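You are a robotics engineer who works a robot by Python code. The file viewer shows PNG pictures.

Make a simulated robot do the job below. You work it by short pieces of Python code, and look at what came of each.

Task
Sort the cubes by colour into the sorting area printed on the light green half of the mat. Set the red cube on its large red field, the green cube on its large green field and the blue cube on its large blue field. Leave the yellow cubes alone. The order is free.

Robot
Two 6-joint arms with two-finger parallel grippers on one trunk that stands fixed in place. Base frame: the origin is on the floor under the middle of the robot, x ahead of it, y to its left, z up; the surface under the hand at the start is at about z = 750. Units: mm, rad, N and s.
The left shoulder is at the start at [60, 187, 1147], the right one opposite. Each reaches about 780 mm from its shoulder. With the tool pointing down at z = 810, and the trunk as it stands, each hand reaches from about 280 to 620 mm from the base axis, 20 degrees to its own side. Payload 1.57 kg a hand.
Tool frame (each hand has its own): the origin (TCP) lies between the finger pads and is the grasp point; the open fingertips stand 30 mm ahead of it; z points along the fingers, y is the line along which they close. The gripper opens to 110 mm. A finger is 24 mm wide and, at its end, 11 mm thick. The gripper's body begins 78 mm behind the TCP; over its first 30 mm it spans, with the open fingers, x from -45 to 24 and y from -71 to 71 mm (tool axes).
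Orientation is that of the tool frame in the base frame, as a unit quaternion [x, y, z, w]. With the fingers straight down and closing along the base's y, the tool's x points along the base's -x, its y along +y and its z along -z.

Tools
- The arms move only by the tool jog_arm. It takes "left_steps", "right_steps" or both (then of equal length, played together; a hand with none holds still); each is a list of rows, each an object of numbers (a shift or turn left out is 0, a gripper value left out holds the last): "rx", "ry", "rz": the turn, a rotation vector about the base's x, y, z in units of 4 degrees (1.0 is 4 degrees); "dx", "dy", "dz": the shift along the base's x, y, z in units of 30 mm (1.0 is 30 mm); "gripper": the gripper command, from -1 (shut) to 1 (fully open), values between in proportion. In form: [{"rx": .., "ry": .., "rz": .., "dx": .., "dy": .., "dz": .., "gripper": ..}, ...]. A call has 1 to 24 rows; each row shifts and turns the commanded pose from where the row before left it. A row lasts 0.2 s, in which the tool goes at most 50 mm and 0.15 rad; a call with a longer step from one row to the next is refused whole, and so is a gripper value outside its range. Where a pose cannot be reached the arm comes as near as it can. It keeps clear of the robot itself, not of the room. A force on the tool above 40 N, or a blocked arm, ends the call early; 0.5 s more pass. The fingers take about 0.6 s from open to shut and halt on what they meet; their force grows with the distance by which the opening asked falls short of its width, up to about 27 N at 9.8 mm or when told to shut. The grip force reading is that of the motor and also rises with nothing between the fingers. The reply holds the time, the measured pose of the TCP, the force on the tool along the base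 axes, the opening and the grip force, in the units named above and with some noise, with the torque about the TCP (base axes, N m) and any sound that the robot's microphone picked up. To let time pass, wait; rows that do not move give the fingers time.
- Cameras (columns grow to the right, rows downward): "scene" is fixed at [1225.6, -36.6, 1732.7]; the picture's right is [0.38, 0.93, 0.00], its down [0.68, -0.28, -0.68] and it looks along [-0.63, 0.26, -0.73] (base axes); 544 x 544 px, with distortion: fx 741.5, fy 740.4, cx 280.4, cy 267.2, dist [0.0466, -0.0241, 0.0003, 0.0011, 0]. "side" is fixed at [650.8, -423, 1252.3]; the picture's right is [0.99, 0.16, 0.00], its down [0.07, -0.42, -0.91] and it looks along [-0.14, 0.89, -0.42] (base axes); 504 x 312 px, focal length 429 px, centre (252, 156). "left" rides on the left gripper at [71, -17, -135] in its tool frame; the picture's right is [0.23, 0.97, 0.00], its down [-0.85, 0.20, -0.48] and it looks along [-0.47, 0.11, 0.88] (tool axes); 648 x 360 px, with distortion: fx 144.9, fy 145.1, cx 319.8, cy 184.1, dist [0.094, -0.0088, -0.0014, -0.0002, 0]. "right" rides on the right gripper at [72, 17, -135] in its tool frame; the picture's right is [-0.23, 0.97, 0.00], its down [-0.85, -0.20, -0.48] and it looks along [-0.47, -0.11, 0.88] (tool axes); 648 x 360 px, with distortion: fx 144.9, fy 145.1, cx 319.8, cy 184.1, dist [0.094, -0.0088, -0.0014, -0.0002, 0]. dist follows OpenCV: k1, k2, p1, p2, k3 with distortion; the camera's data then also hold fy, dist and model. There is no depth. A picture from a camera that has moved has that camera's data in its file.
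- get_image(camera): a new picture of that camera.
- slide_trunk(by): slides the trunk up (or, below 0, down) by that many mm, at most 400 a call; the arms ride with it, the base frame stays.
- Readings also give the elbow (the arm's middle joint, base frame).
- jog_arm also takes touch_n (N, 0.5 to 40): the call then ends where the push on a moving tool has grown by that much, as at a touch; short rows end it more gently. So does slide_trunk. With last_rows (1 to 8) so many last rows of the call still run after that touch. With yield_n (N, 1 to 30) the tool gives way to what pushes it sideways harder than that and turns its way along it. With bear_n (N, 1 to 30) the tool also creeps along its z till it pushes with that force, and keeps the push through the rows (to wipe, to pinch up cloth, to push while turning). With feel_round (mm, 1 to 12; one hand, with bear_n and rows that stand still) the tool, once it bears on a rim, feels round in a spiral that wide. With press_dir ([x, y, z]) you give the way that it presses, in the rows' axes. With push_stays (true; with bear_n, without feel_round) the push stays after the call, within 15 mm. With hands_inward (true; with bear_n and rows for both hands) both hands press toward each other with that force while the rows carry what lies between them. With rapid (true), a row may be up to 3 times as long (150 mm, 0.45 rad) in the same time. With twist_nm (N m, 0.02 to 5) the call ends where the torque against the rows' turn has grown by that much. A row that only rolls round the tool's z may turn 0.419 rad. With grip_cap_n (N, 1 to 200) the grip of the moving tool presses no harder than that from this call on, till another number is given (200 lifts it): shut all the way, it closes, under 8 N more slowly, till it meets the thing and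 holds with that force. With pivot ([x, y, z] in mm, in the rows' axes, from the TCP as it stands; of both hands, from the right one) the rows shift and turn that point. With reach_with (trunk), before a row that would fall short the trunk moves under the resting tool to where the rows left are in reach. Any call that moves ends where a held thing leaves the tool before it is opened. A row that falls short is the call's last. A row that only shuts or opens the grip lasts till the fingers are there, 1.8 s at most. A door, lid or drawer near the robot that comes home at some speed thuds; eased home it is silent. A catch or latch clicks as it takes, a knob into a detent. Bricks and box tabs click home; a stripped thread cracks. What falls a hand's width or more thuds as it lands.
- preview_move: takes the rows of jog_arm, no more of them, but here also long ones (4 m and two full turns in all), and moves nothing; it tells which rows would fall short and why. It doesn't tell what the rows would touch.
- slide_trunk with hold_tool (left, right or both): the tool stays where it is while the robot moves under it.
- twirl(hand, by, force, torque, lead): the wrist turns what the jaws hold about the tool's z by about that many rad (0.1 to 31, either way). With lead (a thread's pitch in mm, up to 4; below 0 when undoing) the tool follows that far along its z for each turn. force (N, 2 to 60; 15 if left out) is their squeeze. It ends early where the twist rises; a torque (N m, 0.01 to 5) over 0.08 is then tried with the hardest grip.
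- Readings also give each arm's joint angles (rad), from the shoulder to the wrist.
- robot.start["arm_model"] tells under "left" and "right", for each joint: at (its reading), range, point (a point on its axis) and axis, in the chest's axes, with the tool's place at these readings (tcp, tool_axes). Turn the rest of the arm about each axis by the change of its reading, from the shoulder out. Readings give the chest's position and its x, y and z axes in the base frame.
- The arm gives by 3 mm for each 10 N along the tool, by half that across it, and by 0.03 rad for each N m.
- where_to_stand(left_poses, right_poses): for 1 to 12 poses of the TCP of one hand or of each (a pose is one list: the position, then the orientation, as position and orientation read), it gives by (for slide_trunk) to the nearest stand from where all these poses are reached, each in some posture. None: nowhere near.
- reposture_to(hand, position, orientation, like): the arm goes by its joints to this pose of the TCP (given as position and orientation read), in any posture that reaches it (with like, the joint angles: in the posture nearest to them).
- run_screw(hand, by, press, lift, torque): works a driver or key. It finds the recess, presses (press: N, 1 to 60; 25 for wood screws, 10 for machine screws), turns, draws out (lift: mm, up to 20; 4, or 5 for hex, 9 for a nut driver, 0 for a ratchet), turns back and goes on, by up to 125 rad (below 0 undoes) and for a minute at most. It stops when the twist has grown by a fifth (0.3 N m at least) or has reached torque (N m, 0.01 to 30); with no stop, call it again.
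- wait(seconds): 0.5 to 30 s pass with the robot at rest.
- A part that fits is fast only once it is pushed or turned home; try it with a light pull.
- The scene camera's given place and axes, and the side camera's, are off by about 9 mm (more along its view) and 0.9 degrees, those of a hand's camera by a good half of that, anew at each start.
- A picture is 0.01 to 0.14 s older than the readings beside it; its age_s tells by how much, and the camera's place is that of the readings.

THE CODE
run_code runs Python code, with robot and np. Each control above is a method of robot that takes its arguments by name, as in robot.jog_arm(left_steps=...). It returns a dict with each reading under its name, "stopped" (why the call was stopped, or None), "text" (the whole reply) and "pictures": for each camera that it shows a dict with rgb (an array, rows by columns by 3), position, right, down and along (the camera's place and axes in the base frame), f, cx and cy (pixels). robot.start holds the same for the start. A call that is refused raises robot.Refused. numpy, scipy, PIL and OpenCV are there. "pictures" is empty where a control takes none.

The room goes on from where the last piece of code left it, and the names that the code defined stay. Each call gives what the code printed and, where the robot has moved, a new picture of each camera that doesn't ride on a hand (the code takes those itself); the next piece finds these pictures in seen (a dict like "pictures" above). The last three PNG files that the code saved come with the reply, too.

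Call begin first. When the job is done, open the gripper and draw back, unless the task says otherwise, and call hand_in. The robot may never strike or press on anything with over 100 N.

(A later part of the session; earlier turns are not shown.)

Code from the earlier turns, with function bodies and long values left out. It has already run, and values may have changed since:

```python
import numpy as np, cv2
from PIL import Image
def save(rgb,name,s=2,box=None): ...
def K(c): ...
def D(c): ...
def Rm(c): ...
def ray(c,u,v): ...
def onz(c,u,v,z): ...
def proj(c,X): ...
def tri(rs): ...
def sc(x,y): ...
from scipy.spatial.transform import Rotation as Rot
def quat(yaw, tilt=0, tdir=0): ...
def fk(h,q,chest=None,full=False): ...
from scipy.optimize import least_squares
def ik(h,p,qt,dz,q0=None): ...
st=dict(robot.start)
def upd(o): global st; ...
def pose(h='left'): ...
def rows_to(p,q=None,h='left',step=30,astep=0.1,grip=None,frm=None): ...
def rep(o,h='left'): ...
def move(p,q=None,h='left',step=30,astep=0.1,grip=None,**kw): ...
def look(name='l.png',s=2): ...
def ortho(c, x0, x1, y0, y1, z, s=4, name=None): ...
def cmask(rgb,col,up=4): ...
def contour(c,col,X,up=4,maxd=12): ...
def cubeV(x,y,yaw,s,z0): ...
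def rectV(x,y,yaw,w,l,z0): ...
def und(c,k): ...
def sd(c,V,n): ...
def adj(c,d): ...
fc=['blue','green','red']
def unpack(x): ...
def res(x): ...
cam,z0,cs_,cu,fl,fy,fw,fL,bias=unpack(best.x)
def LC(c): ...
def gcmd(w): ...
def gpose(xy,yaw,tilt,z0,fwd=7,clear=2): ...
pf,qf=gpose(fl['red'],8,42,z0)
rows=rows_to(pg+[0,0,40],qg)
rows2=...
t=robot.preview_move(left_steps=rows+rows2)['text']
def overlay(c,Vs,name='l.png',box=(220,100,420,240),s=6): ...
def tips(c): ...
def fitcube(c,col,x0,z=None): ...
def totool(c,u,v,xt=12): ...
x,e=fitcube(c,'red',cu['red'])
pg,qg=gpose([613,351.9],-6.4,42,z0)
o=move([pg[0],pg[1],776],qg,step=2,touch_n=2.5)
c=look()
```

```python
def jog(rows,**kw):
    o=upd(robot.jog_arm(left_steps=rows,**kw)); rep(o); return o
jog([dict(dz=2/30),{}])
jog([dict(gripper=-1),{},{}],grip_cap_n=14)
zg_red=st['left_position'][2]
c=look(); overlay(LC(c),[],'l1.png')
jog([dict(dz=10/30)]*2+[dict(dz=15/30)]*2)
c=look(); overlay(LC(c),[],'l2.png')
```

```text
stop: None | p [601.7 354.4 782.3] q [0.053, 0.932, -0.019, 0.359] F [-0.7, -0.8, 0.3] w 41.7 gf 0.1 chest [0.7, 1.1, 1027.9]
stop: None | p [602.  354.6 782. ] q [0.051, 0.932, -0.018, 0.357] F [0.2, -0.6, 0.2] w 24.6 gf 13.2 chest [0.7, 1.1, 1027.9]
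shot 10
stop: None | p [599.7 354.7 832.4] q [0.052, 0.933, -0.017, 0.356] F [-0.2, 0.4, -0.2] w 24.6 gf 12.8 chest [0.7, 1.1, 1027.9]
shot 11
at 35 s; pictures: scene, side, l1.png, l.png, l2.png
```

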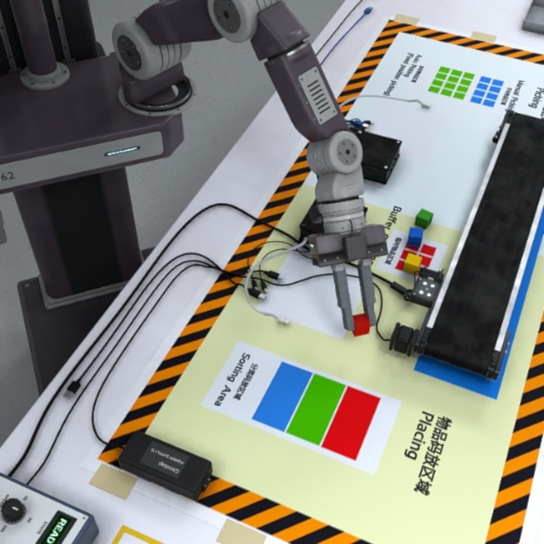

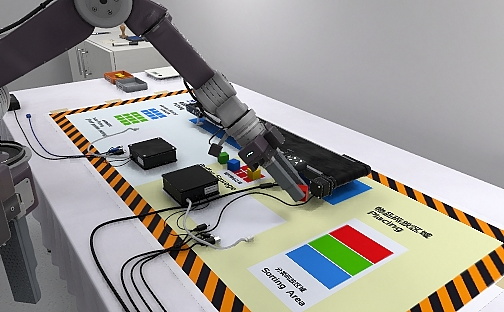

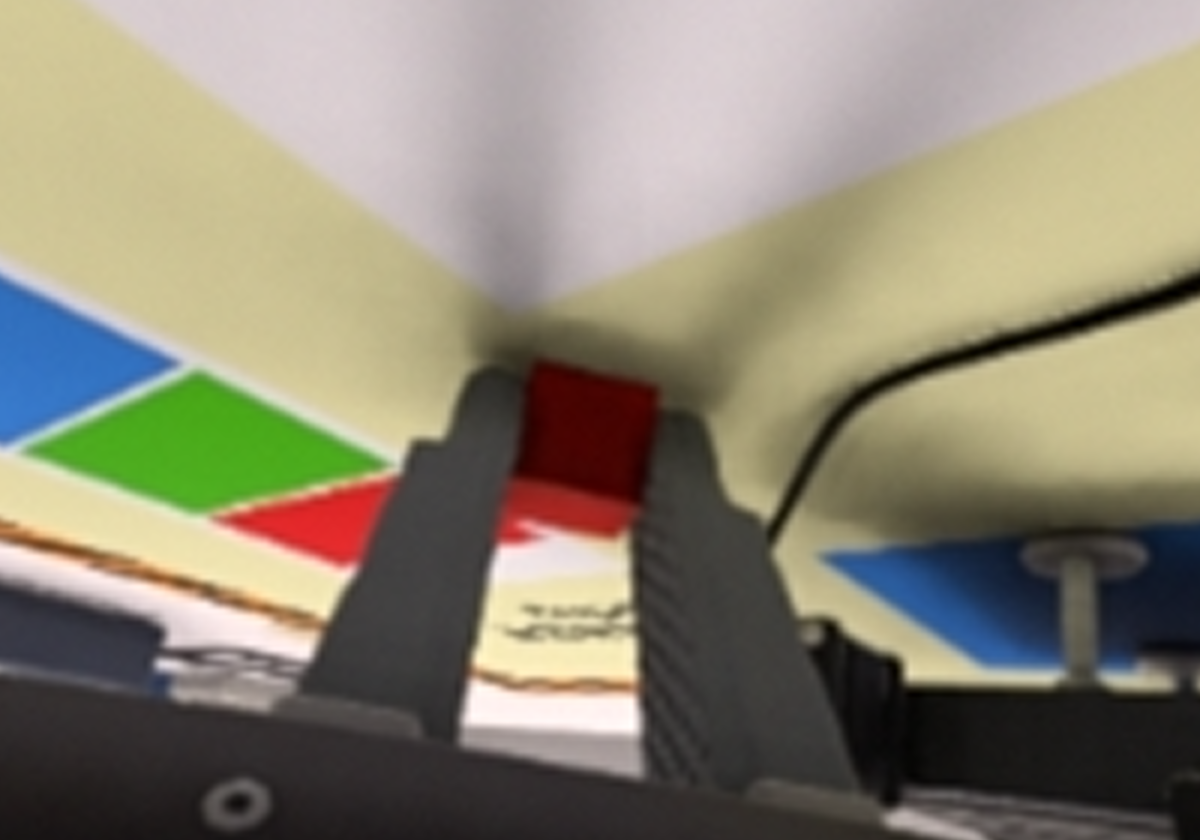

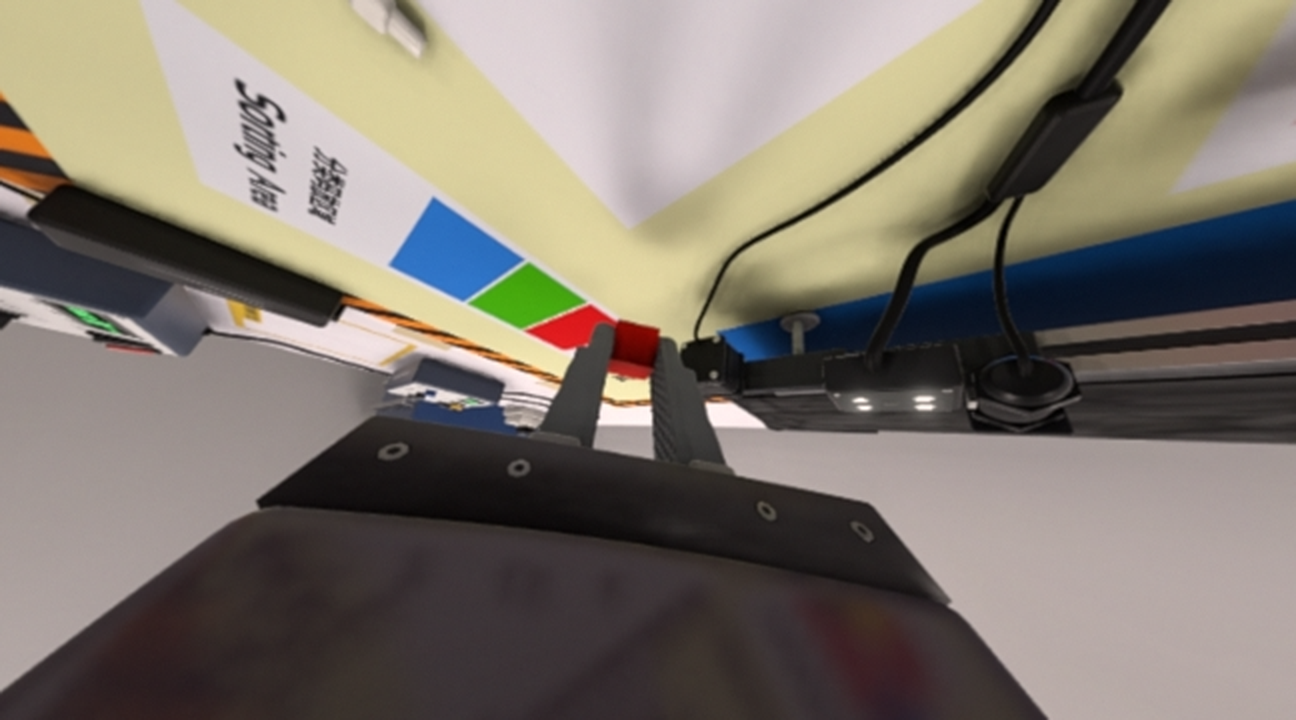

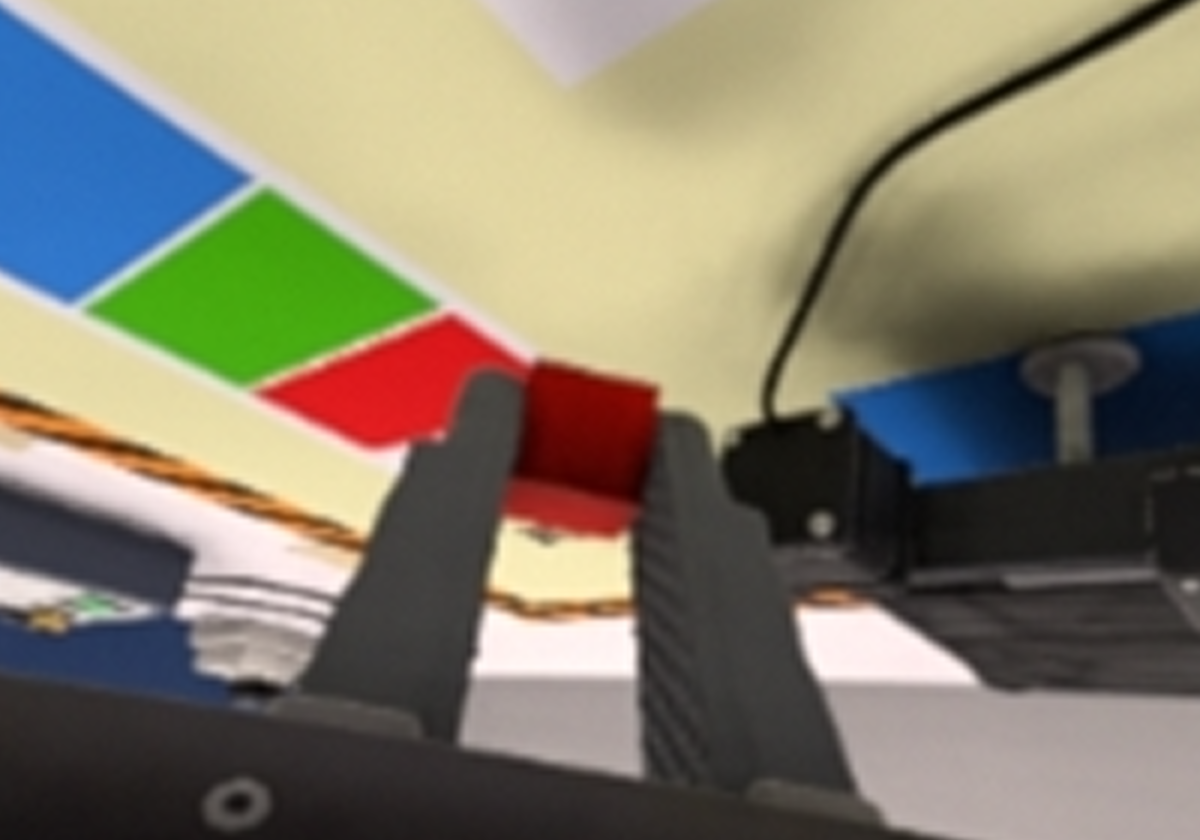

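```python
pf,qf=gpose(fl['red'],8,42,z0)
move([pf[0],pf[1],830],qf,step=20)
move([pf[0],pf[1],797],qf,step=10); upd(robot.wait(seconds=0.5))
c=look(); overlay(LC(c),[rectV(*fl[k],fy,fw,fL,z0) for k in fc]+[cubeV(*fl['red'],8,25,z0)],'l2.png')
```

```text
stop: None | p [721.8 280.2 830.5] q [-0.066, 0.93, 0.026, 0.36] F [-0.5, -0.1, -0.7] w 24.6 gf 12.6 chest [1.3, 0.6, 1027.9]
stop: None | p [720.9 282.8 796.7] q [-0.066, 0.931, 0.022, 0.358] F [-0.1, -0.4, 0.3] w 24.6 gf 12.7 chest [1.2, 0.8, 1027.9]
shot 12
at 38 s; pictures: scene, side, l.png, l2.png
```

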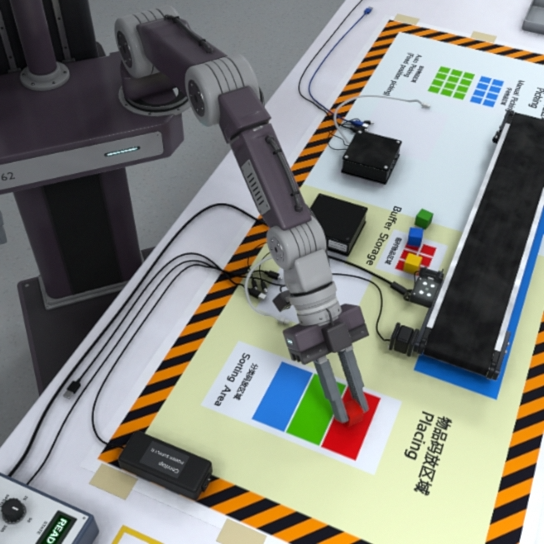

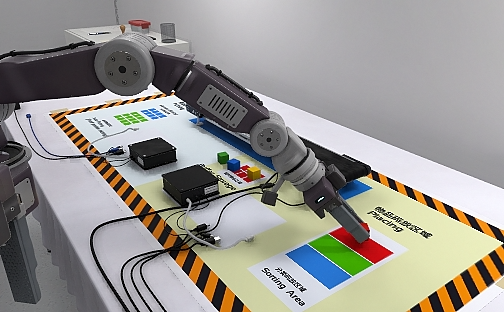

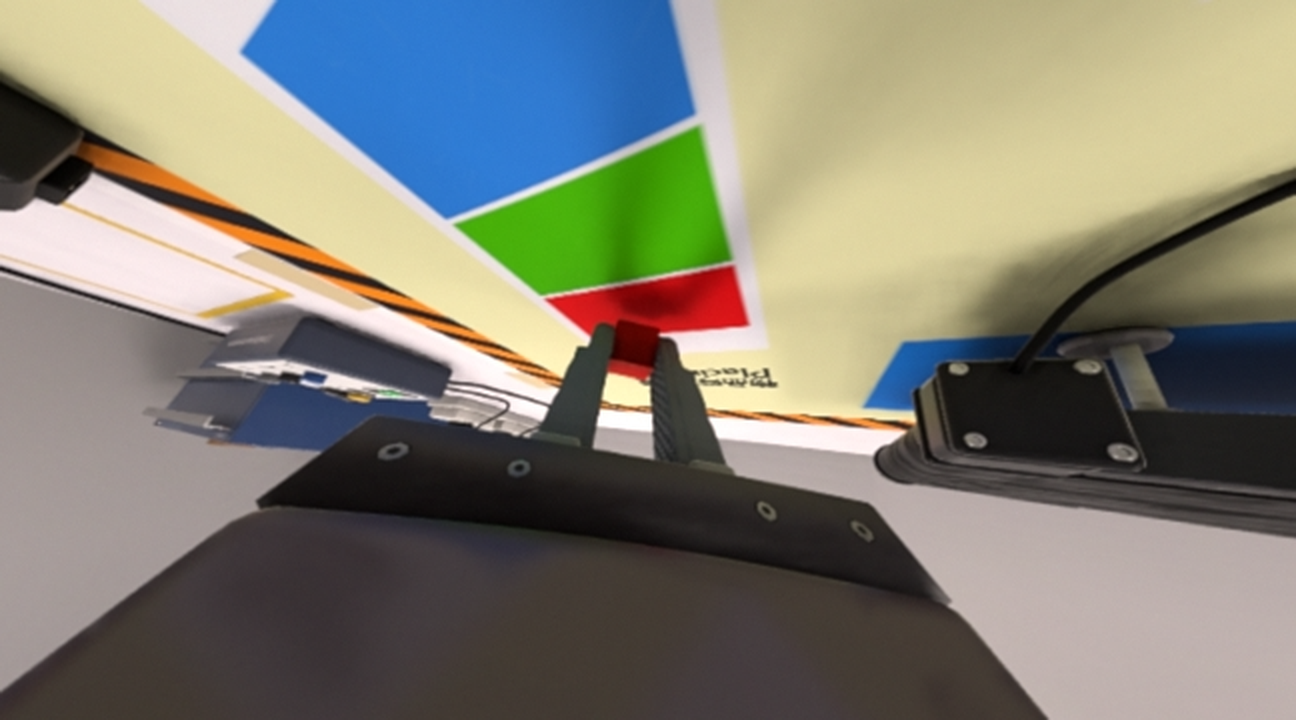

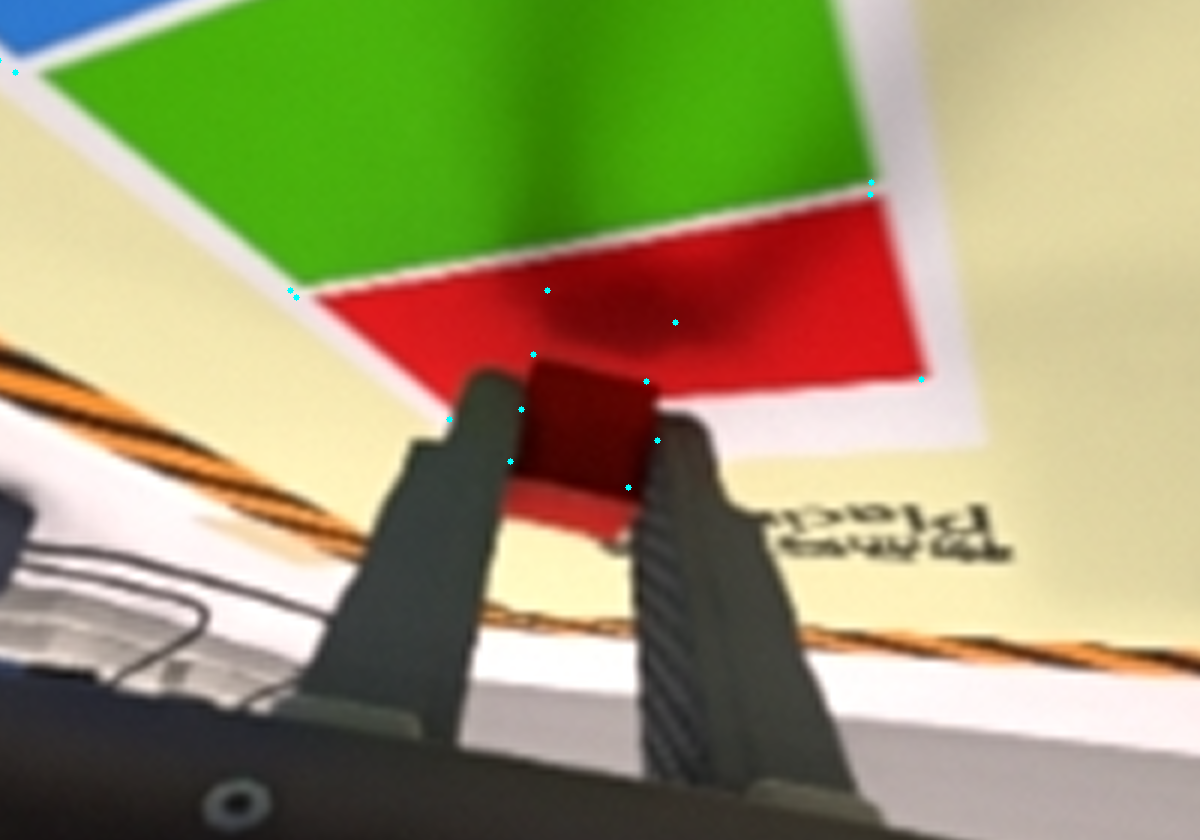

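```python
o=move([pf[0]+0.5,pf[1]+1.5,778],qf,step=2,touch_n=2.5)
upd(robot.wait(seconds=0.5)); rep(st)
c=look(); overlay(LC(c),[cubeV(*fl['red'],8,25,z0)],'l2.png')
```

```text
clock: 41.0
left_position: [720.8, 283.4, 781.8]
left_orientation: [-0.064, 0.932, 0.026, 0.355]
left_wrist_force: [0.3, -0.6, 0.4]
left_ft_torque: [0.01, -0.01, 0.02]
left_grip_width: 24.6
left_finger_force: 13.4
left_joint angles: [0.145, 1.255, 0.0, 0.944, 0.0, 0.211, -0.005]
left_elbow: [339.3, 227.7, 1087.0]
right_position: [368.9, -190.9, 969.4]
right_orientation: [0.0, 1.0, -0.001, -0.002]
right_wrist_force: [0.0, 0.6, 0.0]
right_ft_torque: [0.0, 0.03, -0.01]
right_grip_width: 109.9
right_finger_force: 0.0
right_joint angles: [0.012, 0.136, 0.0, 1.944, -0.002, 1.061, -0.01]
right_elbow: [131.4, -187.1, 1305.8]
left joints allow a turn about the tool's z of: [2.967, -2.967]
trunk travel left (down, up): [-556.0, 434.0]
chest position: [1.0, 0.7, 1027.9]
chest axes: [[1.0, 0.0, -0.0016], [0.0, 1.0, -0.0002], [0.0016, 0.0002, 1.0]]
stopped in row 10 (left hand): the force on the tool changed by as much as was asked; the commanded pose now lies on the row's line, as far along as the tool got
stop: stopped in row 10 (left hand): the force on the tool changed by as much as was asked; the commanded pose now lies on the row's line, as far along as the tool got | p [720.8 283.4 781.8] q [-0.064, 0.932, 0.026, 0.355] F [0.3, -0.6, 0.4] w 24.6 gf 13.4 chest [1.0, 0.7, 1027.9]
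stop: None | p [720.5 283.2 781.8] q [-0.064, 0.932, 0.026, 0.355] F [-0.1, 0.2, 0.6] w 24.6 gf 13.3 chest [1.0, 0.8, 1027.9]
shot 13
at 41 s; pictures: scene, side, l.png, l2.png
```

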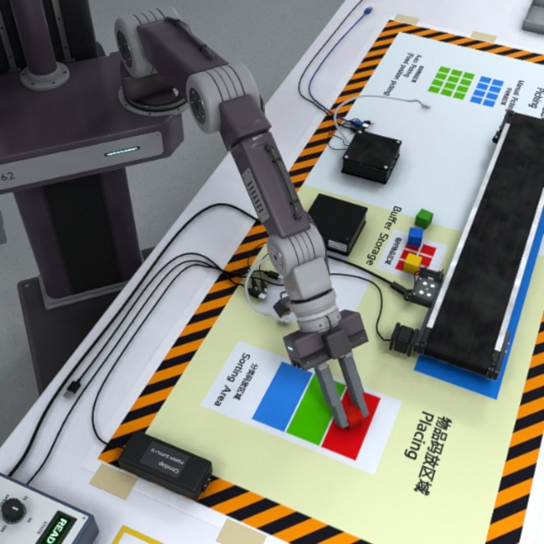

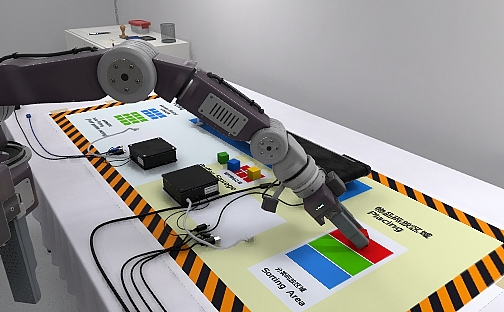

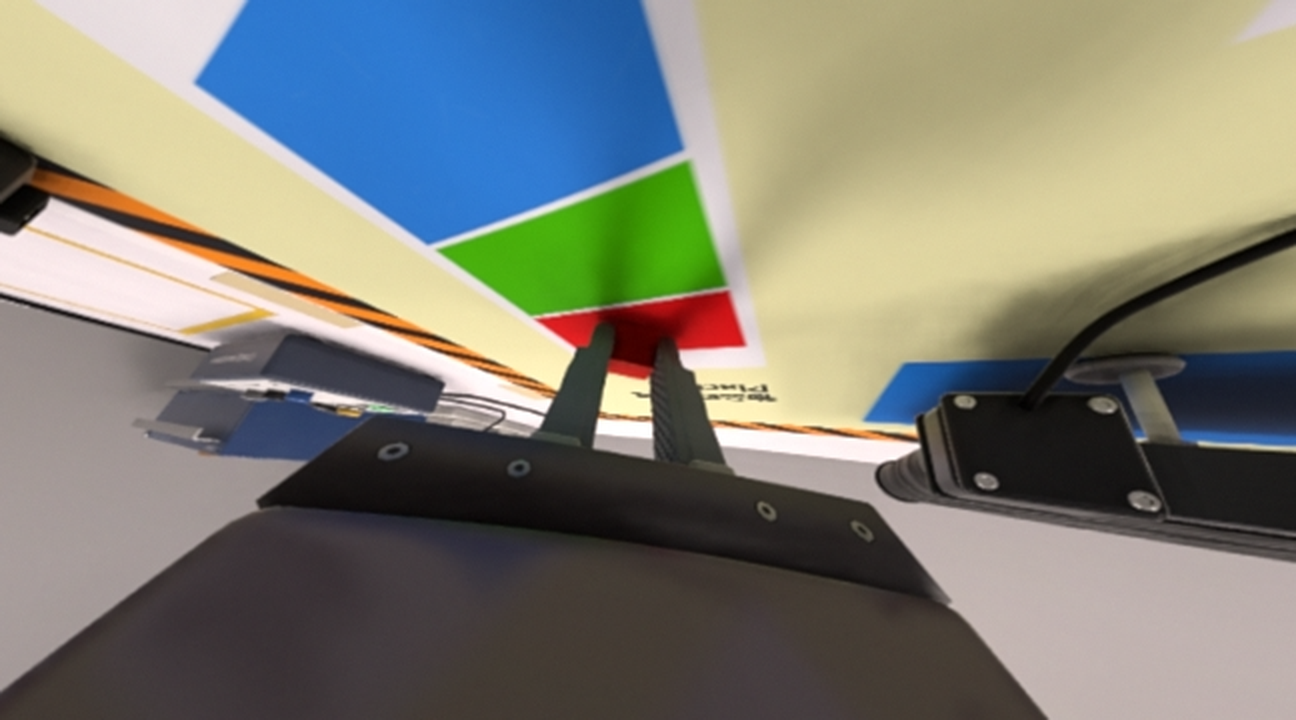

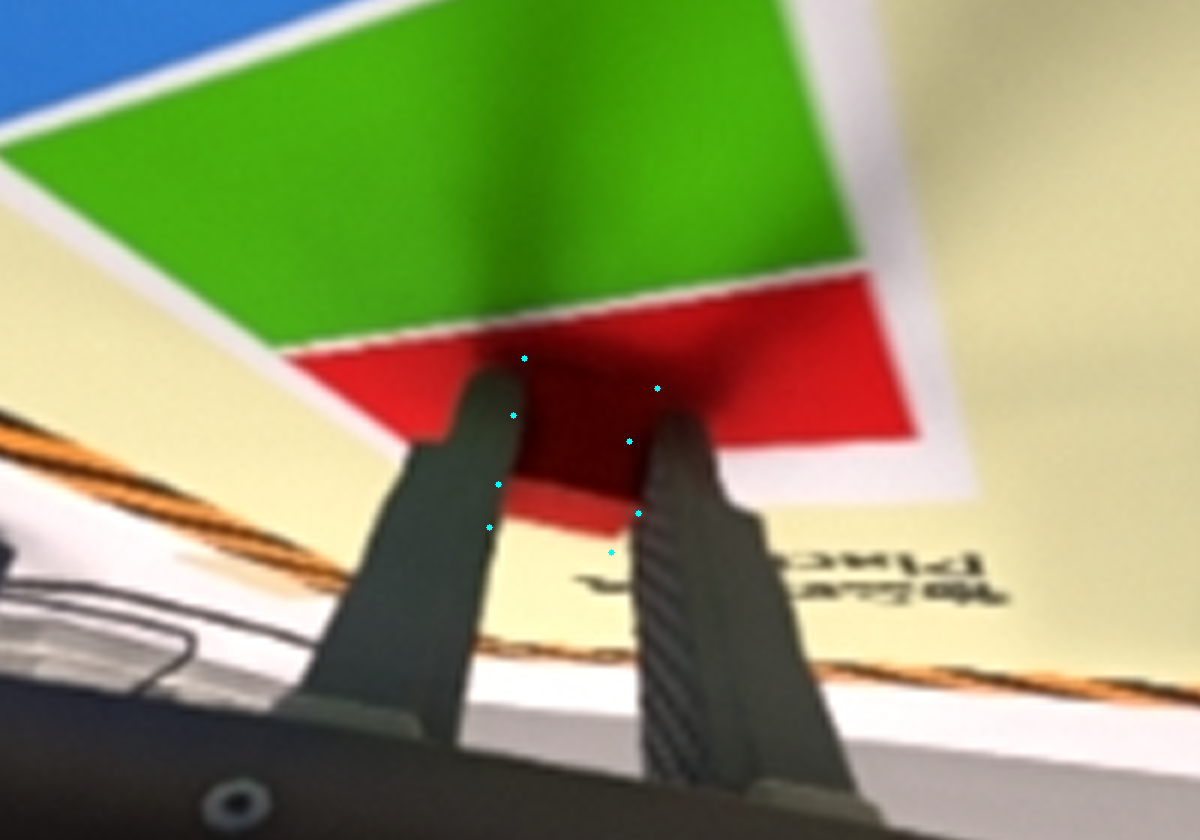

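```python
jog([dict(gripper=gcmd(44)),{},{}])
p,q=pose()
move(p+[-15,-2,45],step=12)
move([660,285,880],quat(10,30,10)); upd(robot.wait(seconds=0.5))
c=look(); overlay(LC(c),[cubeV(*fl['red'],8,25,754)],'l2.png')
```

```text
stop: None | p [720.8 282.1 782.1] q [-0.064, 0.932, 0.026, 0.355] F [-0.1, -0.4, 0.3] w 44.3 gf 0.0 chest [1.1, 0.8, 1027.9]
stop: None | p [706.3 280.5 827. ] q [-0.064, 0.932, 0.026, 0.355] F [0.4, -0.6, -0.5] w 44.3 gf 0.1 chest [1.1, 0.8, 1027.9]
stop: None | p [660.7 284.6 880.4] q [-0.083, 0.962, 0.024, 0.259] F [0.5, -0.8, -0.2] w 44.3 gf 0.1 chest [0.9, 0.7, 1027.9]
shot 14
at 45 s; pictures: scene, side, l.png, l2.png
```

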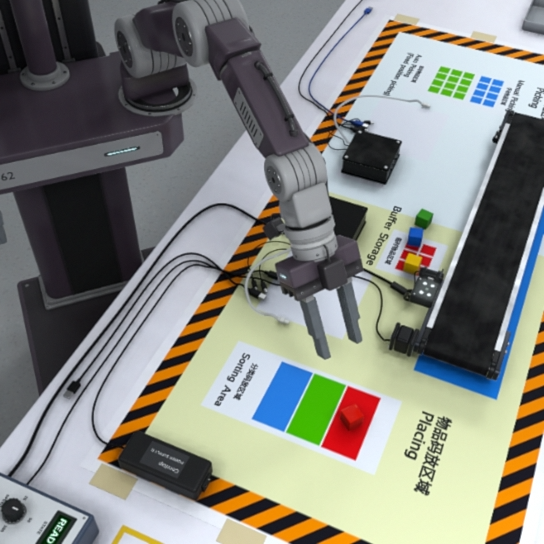

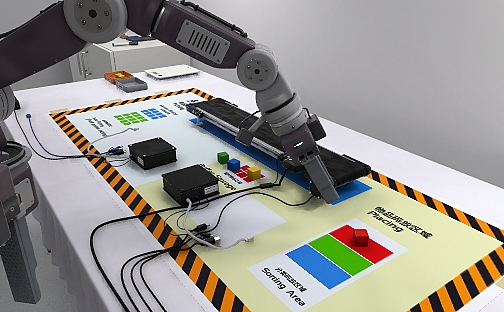

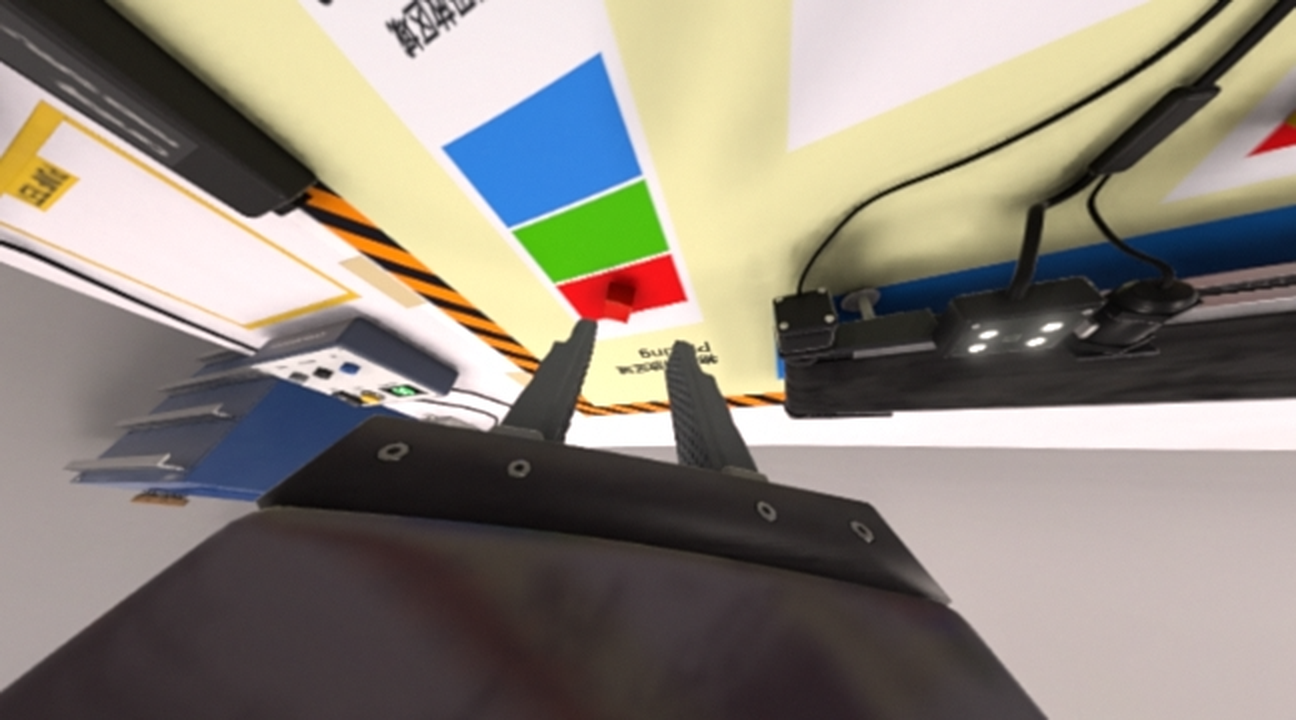

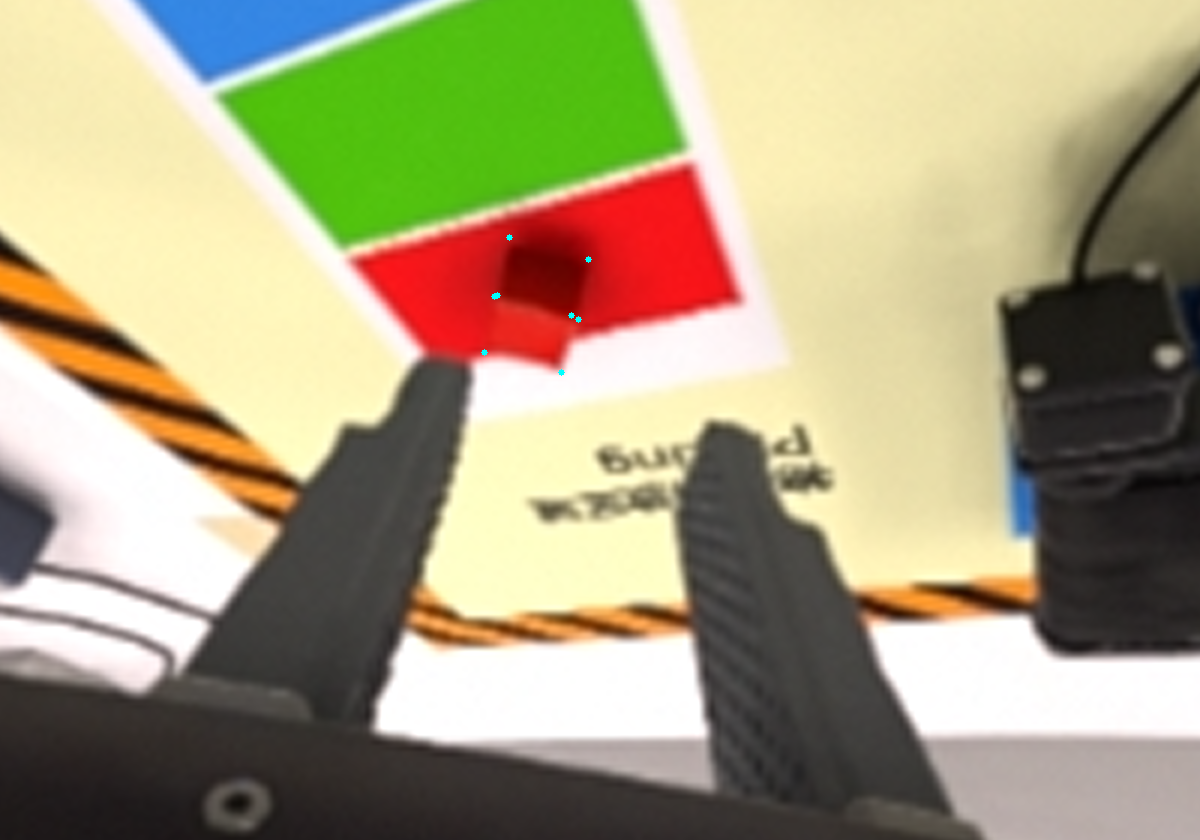

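```python
zT=751.
pg,qg=gpose(cu['green'][:2],35.3,30,zT,fwd=5); print(pg)
rows=rows_to([pg[0],pg[1],880],qg,step=40)+rows_to(pg,qg,frm=(np.array([pg[0],pg[1],880]),qg),step=100)
t=robot.preview_move(left_steps=rows)['text'];print(t)
move([pg[0],pg[1],880],qg,grip=gcmd(37))
move(pg+[0,0,38],qg,step=15); upd(robot.wait(seconds=0.5))
c=look(); xg,e=fitcube(c,'green',cu['green'],754); xb,e2=fitcube(c,'blue',cu['blue'],754); print(xg,e,xb,e2)
def intool(c,V):
    R=Rot.from_quat(c['q']).as_matrix(); return (V-c['tcp'])@R
print('green y range',np.sort(intool(c,cubeV(*xg,25,754))[:4,1]),'blue',intool(c,cubeV(*xb,25,754))[:4])
overlay(LC(c),[cubeV(*xg,25,754),cubeV(*xb,25,754),tips(c)],'l2.png')
```

```text
[389.01 588.15 784.98]
every row is in reach
stop: None | p [389.5 590.  878.3] q [-0.296, 0.92, 0.075, 0.245] F [-0.2, -0.4, -0.1] w 36.6 gf 0.0 chest [1.3, 0.9, 1028.3]
stop: None | p [389.5 587.2 824.7] q [-0.29, 0.921, 0.079, 0.246] F [0.5, 0.7, -0.1] w 36.6 gf 0.1 chest [1.3, 0.8, 1028.3]
shot 15
[396.44 593.61  33.45] 0.21632242259435325 [432.72 555.6   56.34] 0.28407260584024674
green y range [-11.54 -10.86  13.46  14.13] blue [[ 26.78 -66.83  66.18]
 [  6.61 -57.74  77.83]
 [ 14.53 -34.45  73.35]
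 [ 34.69 -43.55  61.7 ]]
at 51 s; pictures: scene, side, l.png, l2.png
```

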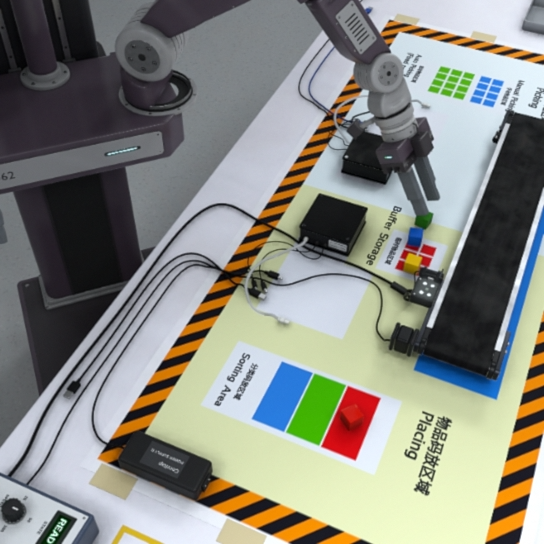

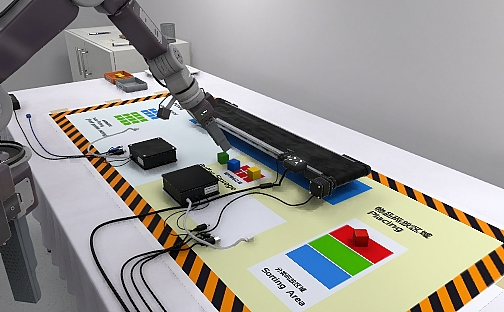

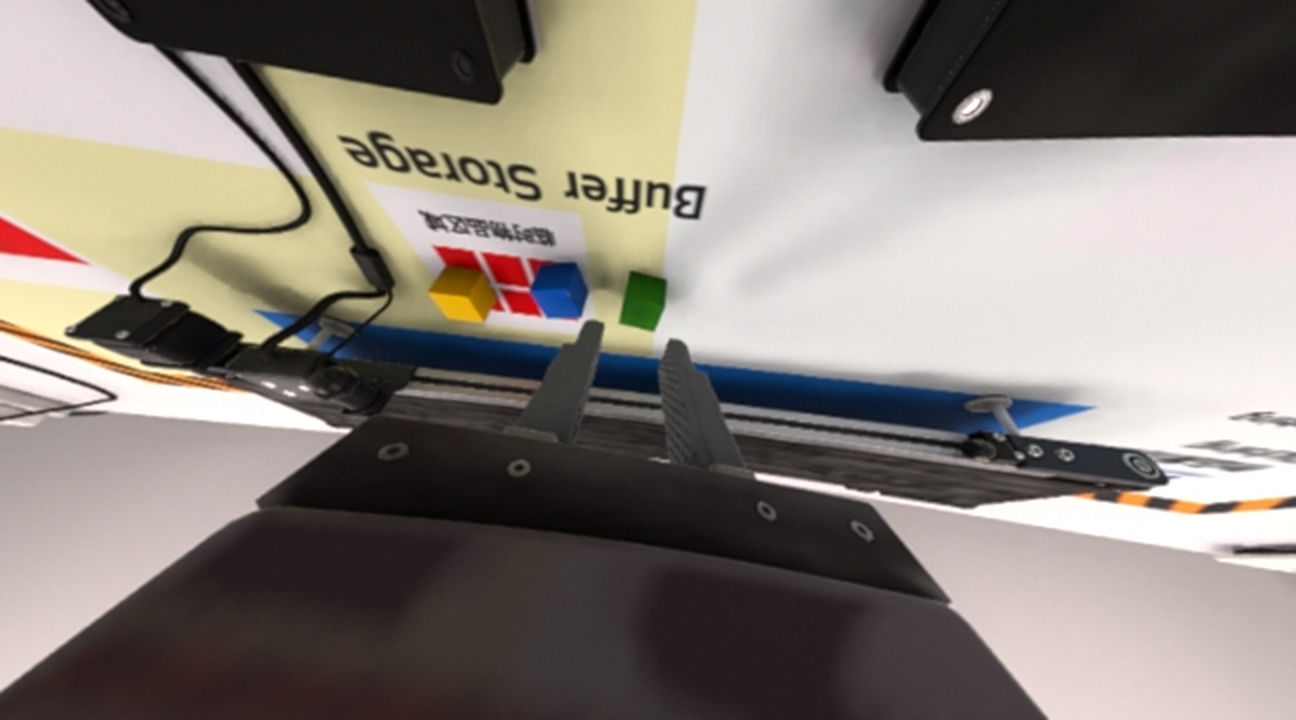

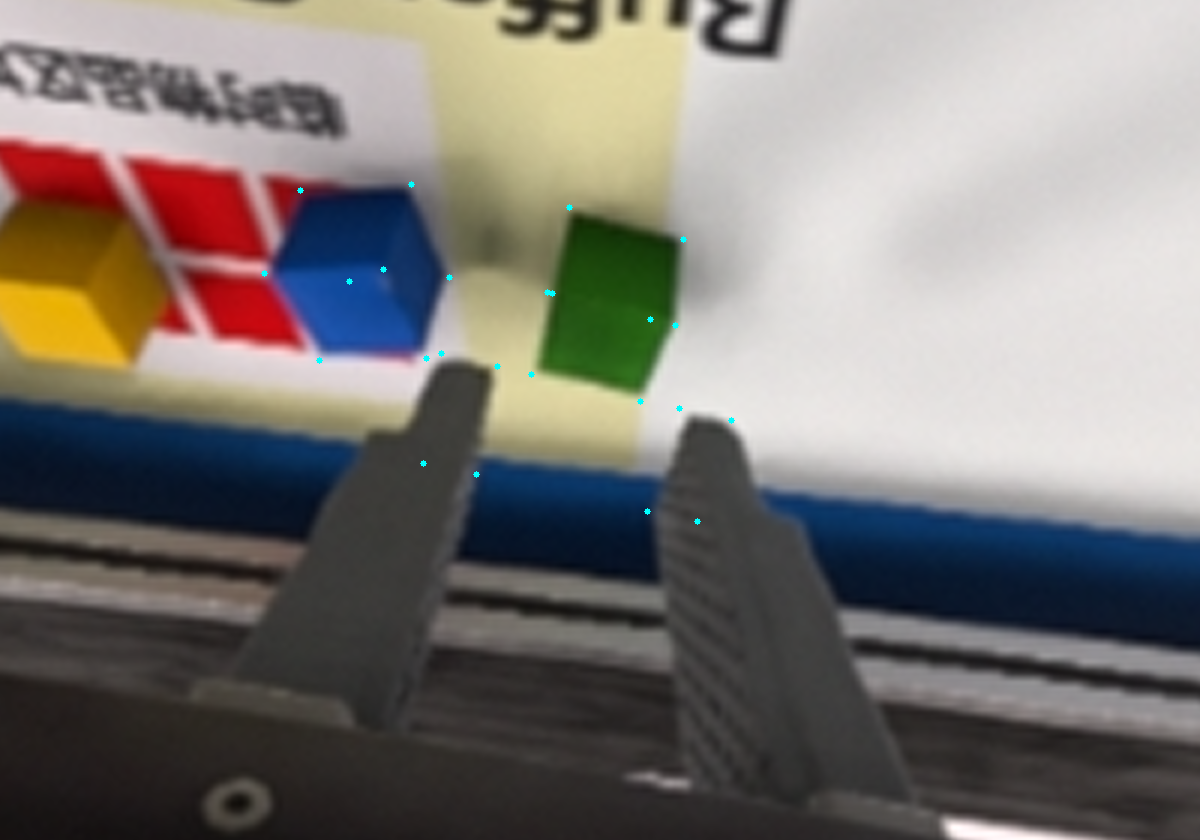

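```python
pg,qg=gpose(xg[:2],35,30,zT,fwd=5)
move(pg+[0,0,22],qg,step=6,touch_n=3)
c=look(); xg2,e=fitcube(c,'green',xg,754); print(xg2,e,np.sort(intool(c,cubeV(*xg2,25,754))[:4,1]))
pg,qg=gpose(xg2[:2],35,30,zT,fwd=5)
move(pg+[0,0,1],qg,step=3,touch_n=3); upd(robot.wait(seconds=0.5)); rep(st)
c=look(); print(fitcube(c,'green',xg,754)); overlay(LC(c),[cubeV(*xg,25,754),cubeV(*xb,25,754),tips(c)],'l2.png')
```

```text
stop: None | p [388.2 589.4 805.6] q [-0.29, 0.921, 0.079, 0.246] F [-0.7, 0.9, 0.1] w 36.6 gf 0.1 chest [1.4, 1.0, 1028.3]
shot 16
[395.13 593.49  34.83] 0.2181192030768455 [-13.31 -13.24  11.69  11.76]
stop: None | p [386.9 587.5 784.9] q [-0.291, 0.921, 0.078, 0.248] F [0.3, 0.1, 0.0] w 36.6 gf 0.1 chest [1.5, 1.0, 1028.3]
stop: None | p [386.8 587.5 785.2] q [-0.291, 0.921, 0.078, 0.248] F [0.0, -0.2, -0.3] w 36.6 gf 0.1 chest [1.4, 0.9, 1028.3]
shot 17
(array([398.83, 596.52,  31.99]), 0.6943362605611234)
at 54 s; pictures: scene, side, l.png, l2.png
```

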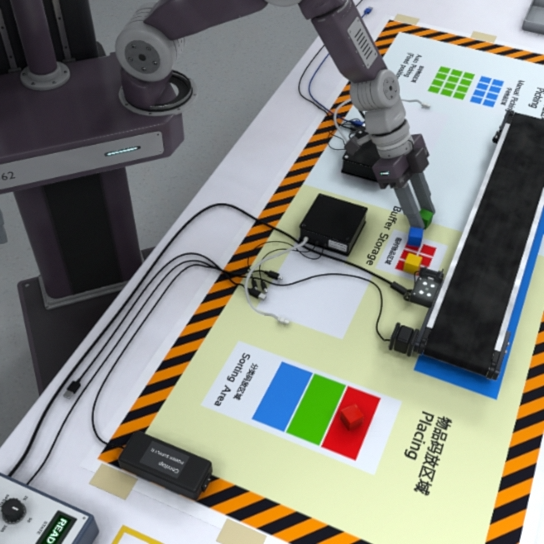

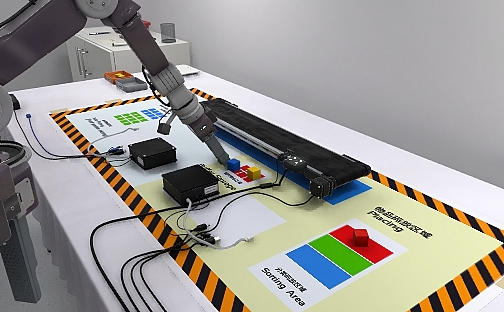

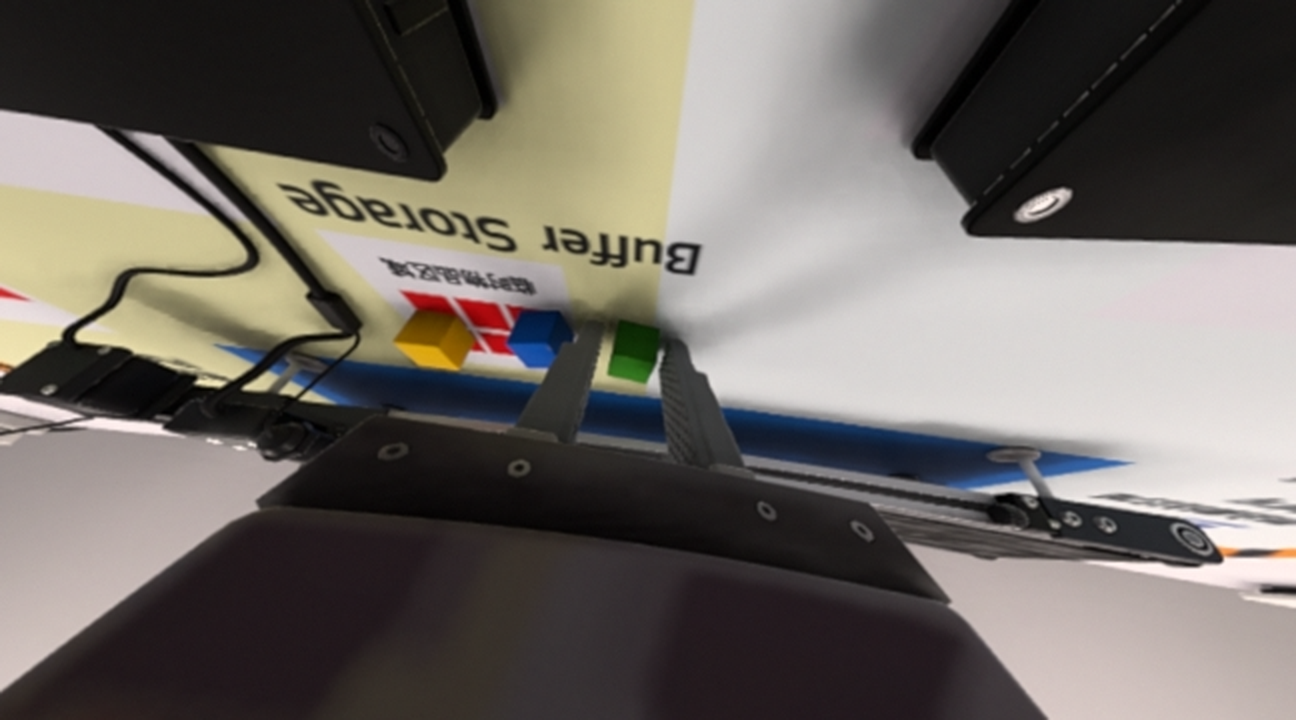

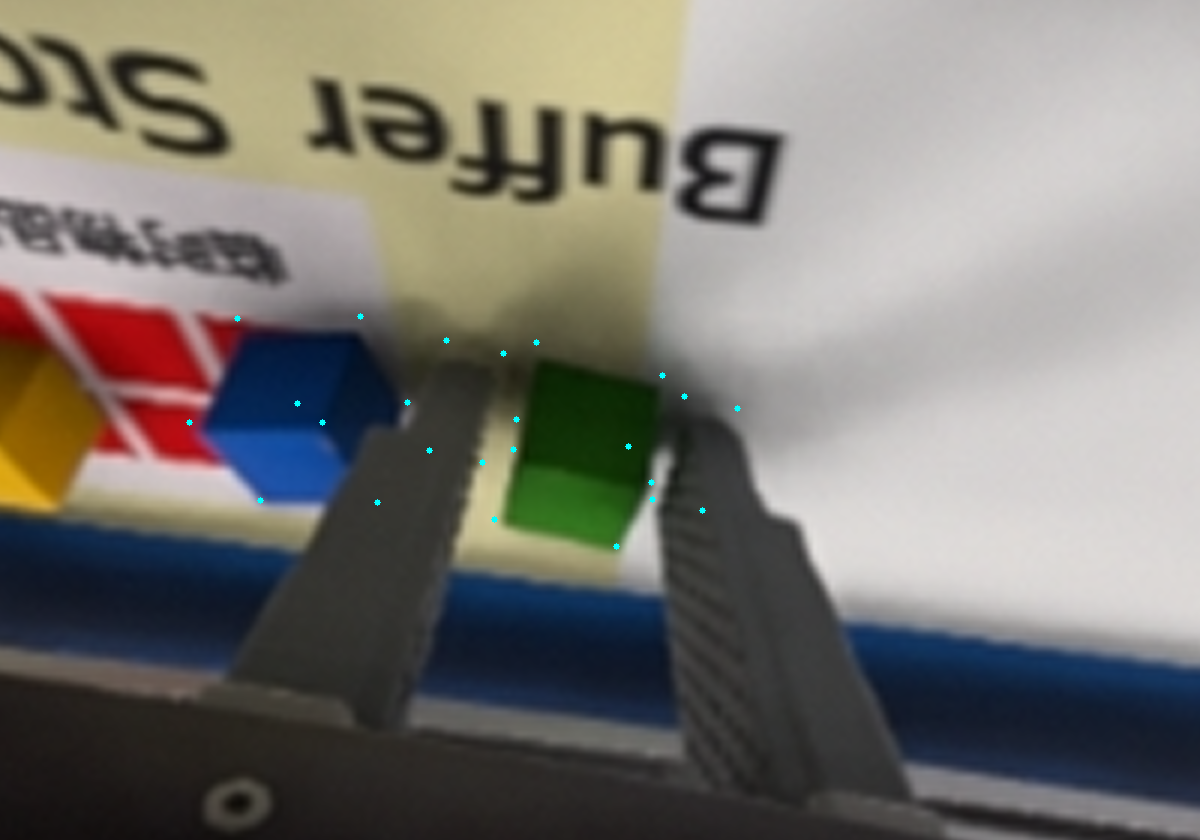

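```python
jog([dict(dx=1.2/30,dy=1.5/30),{}])
jog([dict(gripper=-1),{},{}],grip_cap_n=14)
pgrip,qgrip=pose()
c=look(); overlay(LC(c),[],'l1.png'); xg3,e=fitcube(c,'green',xg,754); print(xg3,e)
jog([dict(dz=10/30)]*3+[dict(dz=22/30)]*3)
c=look(); overlay(LC(c),[],'l2.png')
```

```text
stop: None | p [387.5 588.3 786.2] q [-0.291, 0.921, 0.078, 0.248] F [0.1, 0.8, 0.6] w 36.6 gf 0.0 chest [1.4, 0.9, 1028.3]
stop: None | p [387.9 588.1 786.5] q [-0.291, 0.921, 0.078, 0.248] F [-0.4, 0.5, 0.7] w 24.3 gf 13.1 chest [1.4, 0.9, 1028.3]
shot 18
[395.39 591.77  33.49] 0.4715262789857647
stop: stopped in row 6 (left hand): the held thing left the tool; the commanded pose is now the measured one | p [388.  587.7 881. ] q [-0.292, 0.921, 0.077, 0.247] F [-0.4, -0.9, 0.8] w 0.0 gf 20.8 chest [1.4, 0.9, 1028.3]
shot 19
at 59 s; pictures: scene, side, l1.png, l.png, l2.png
```

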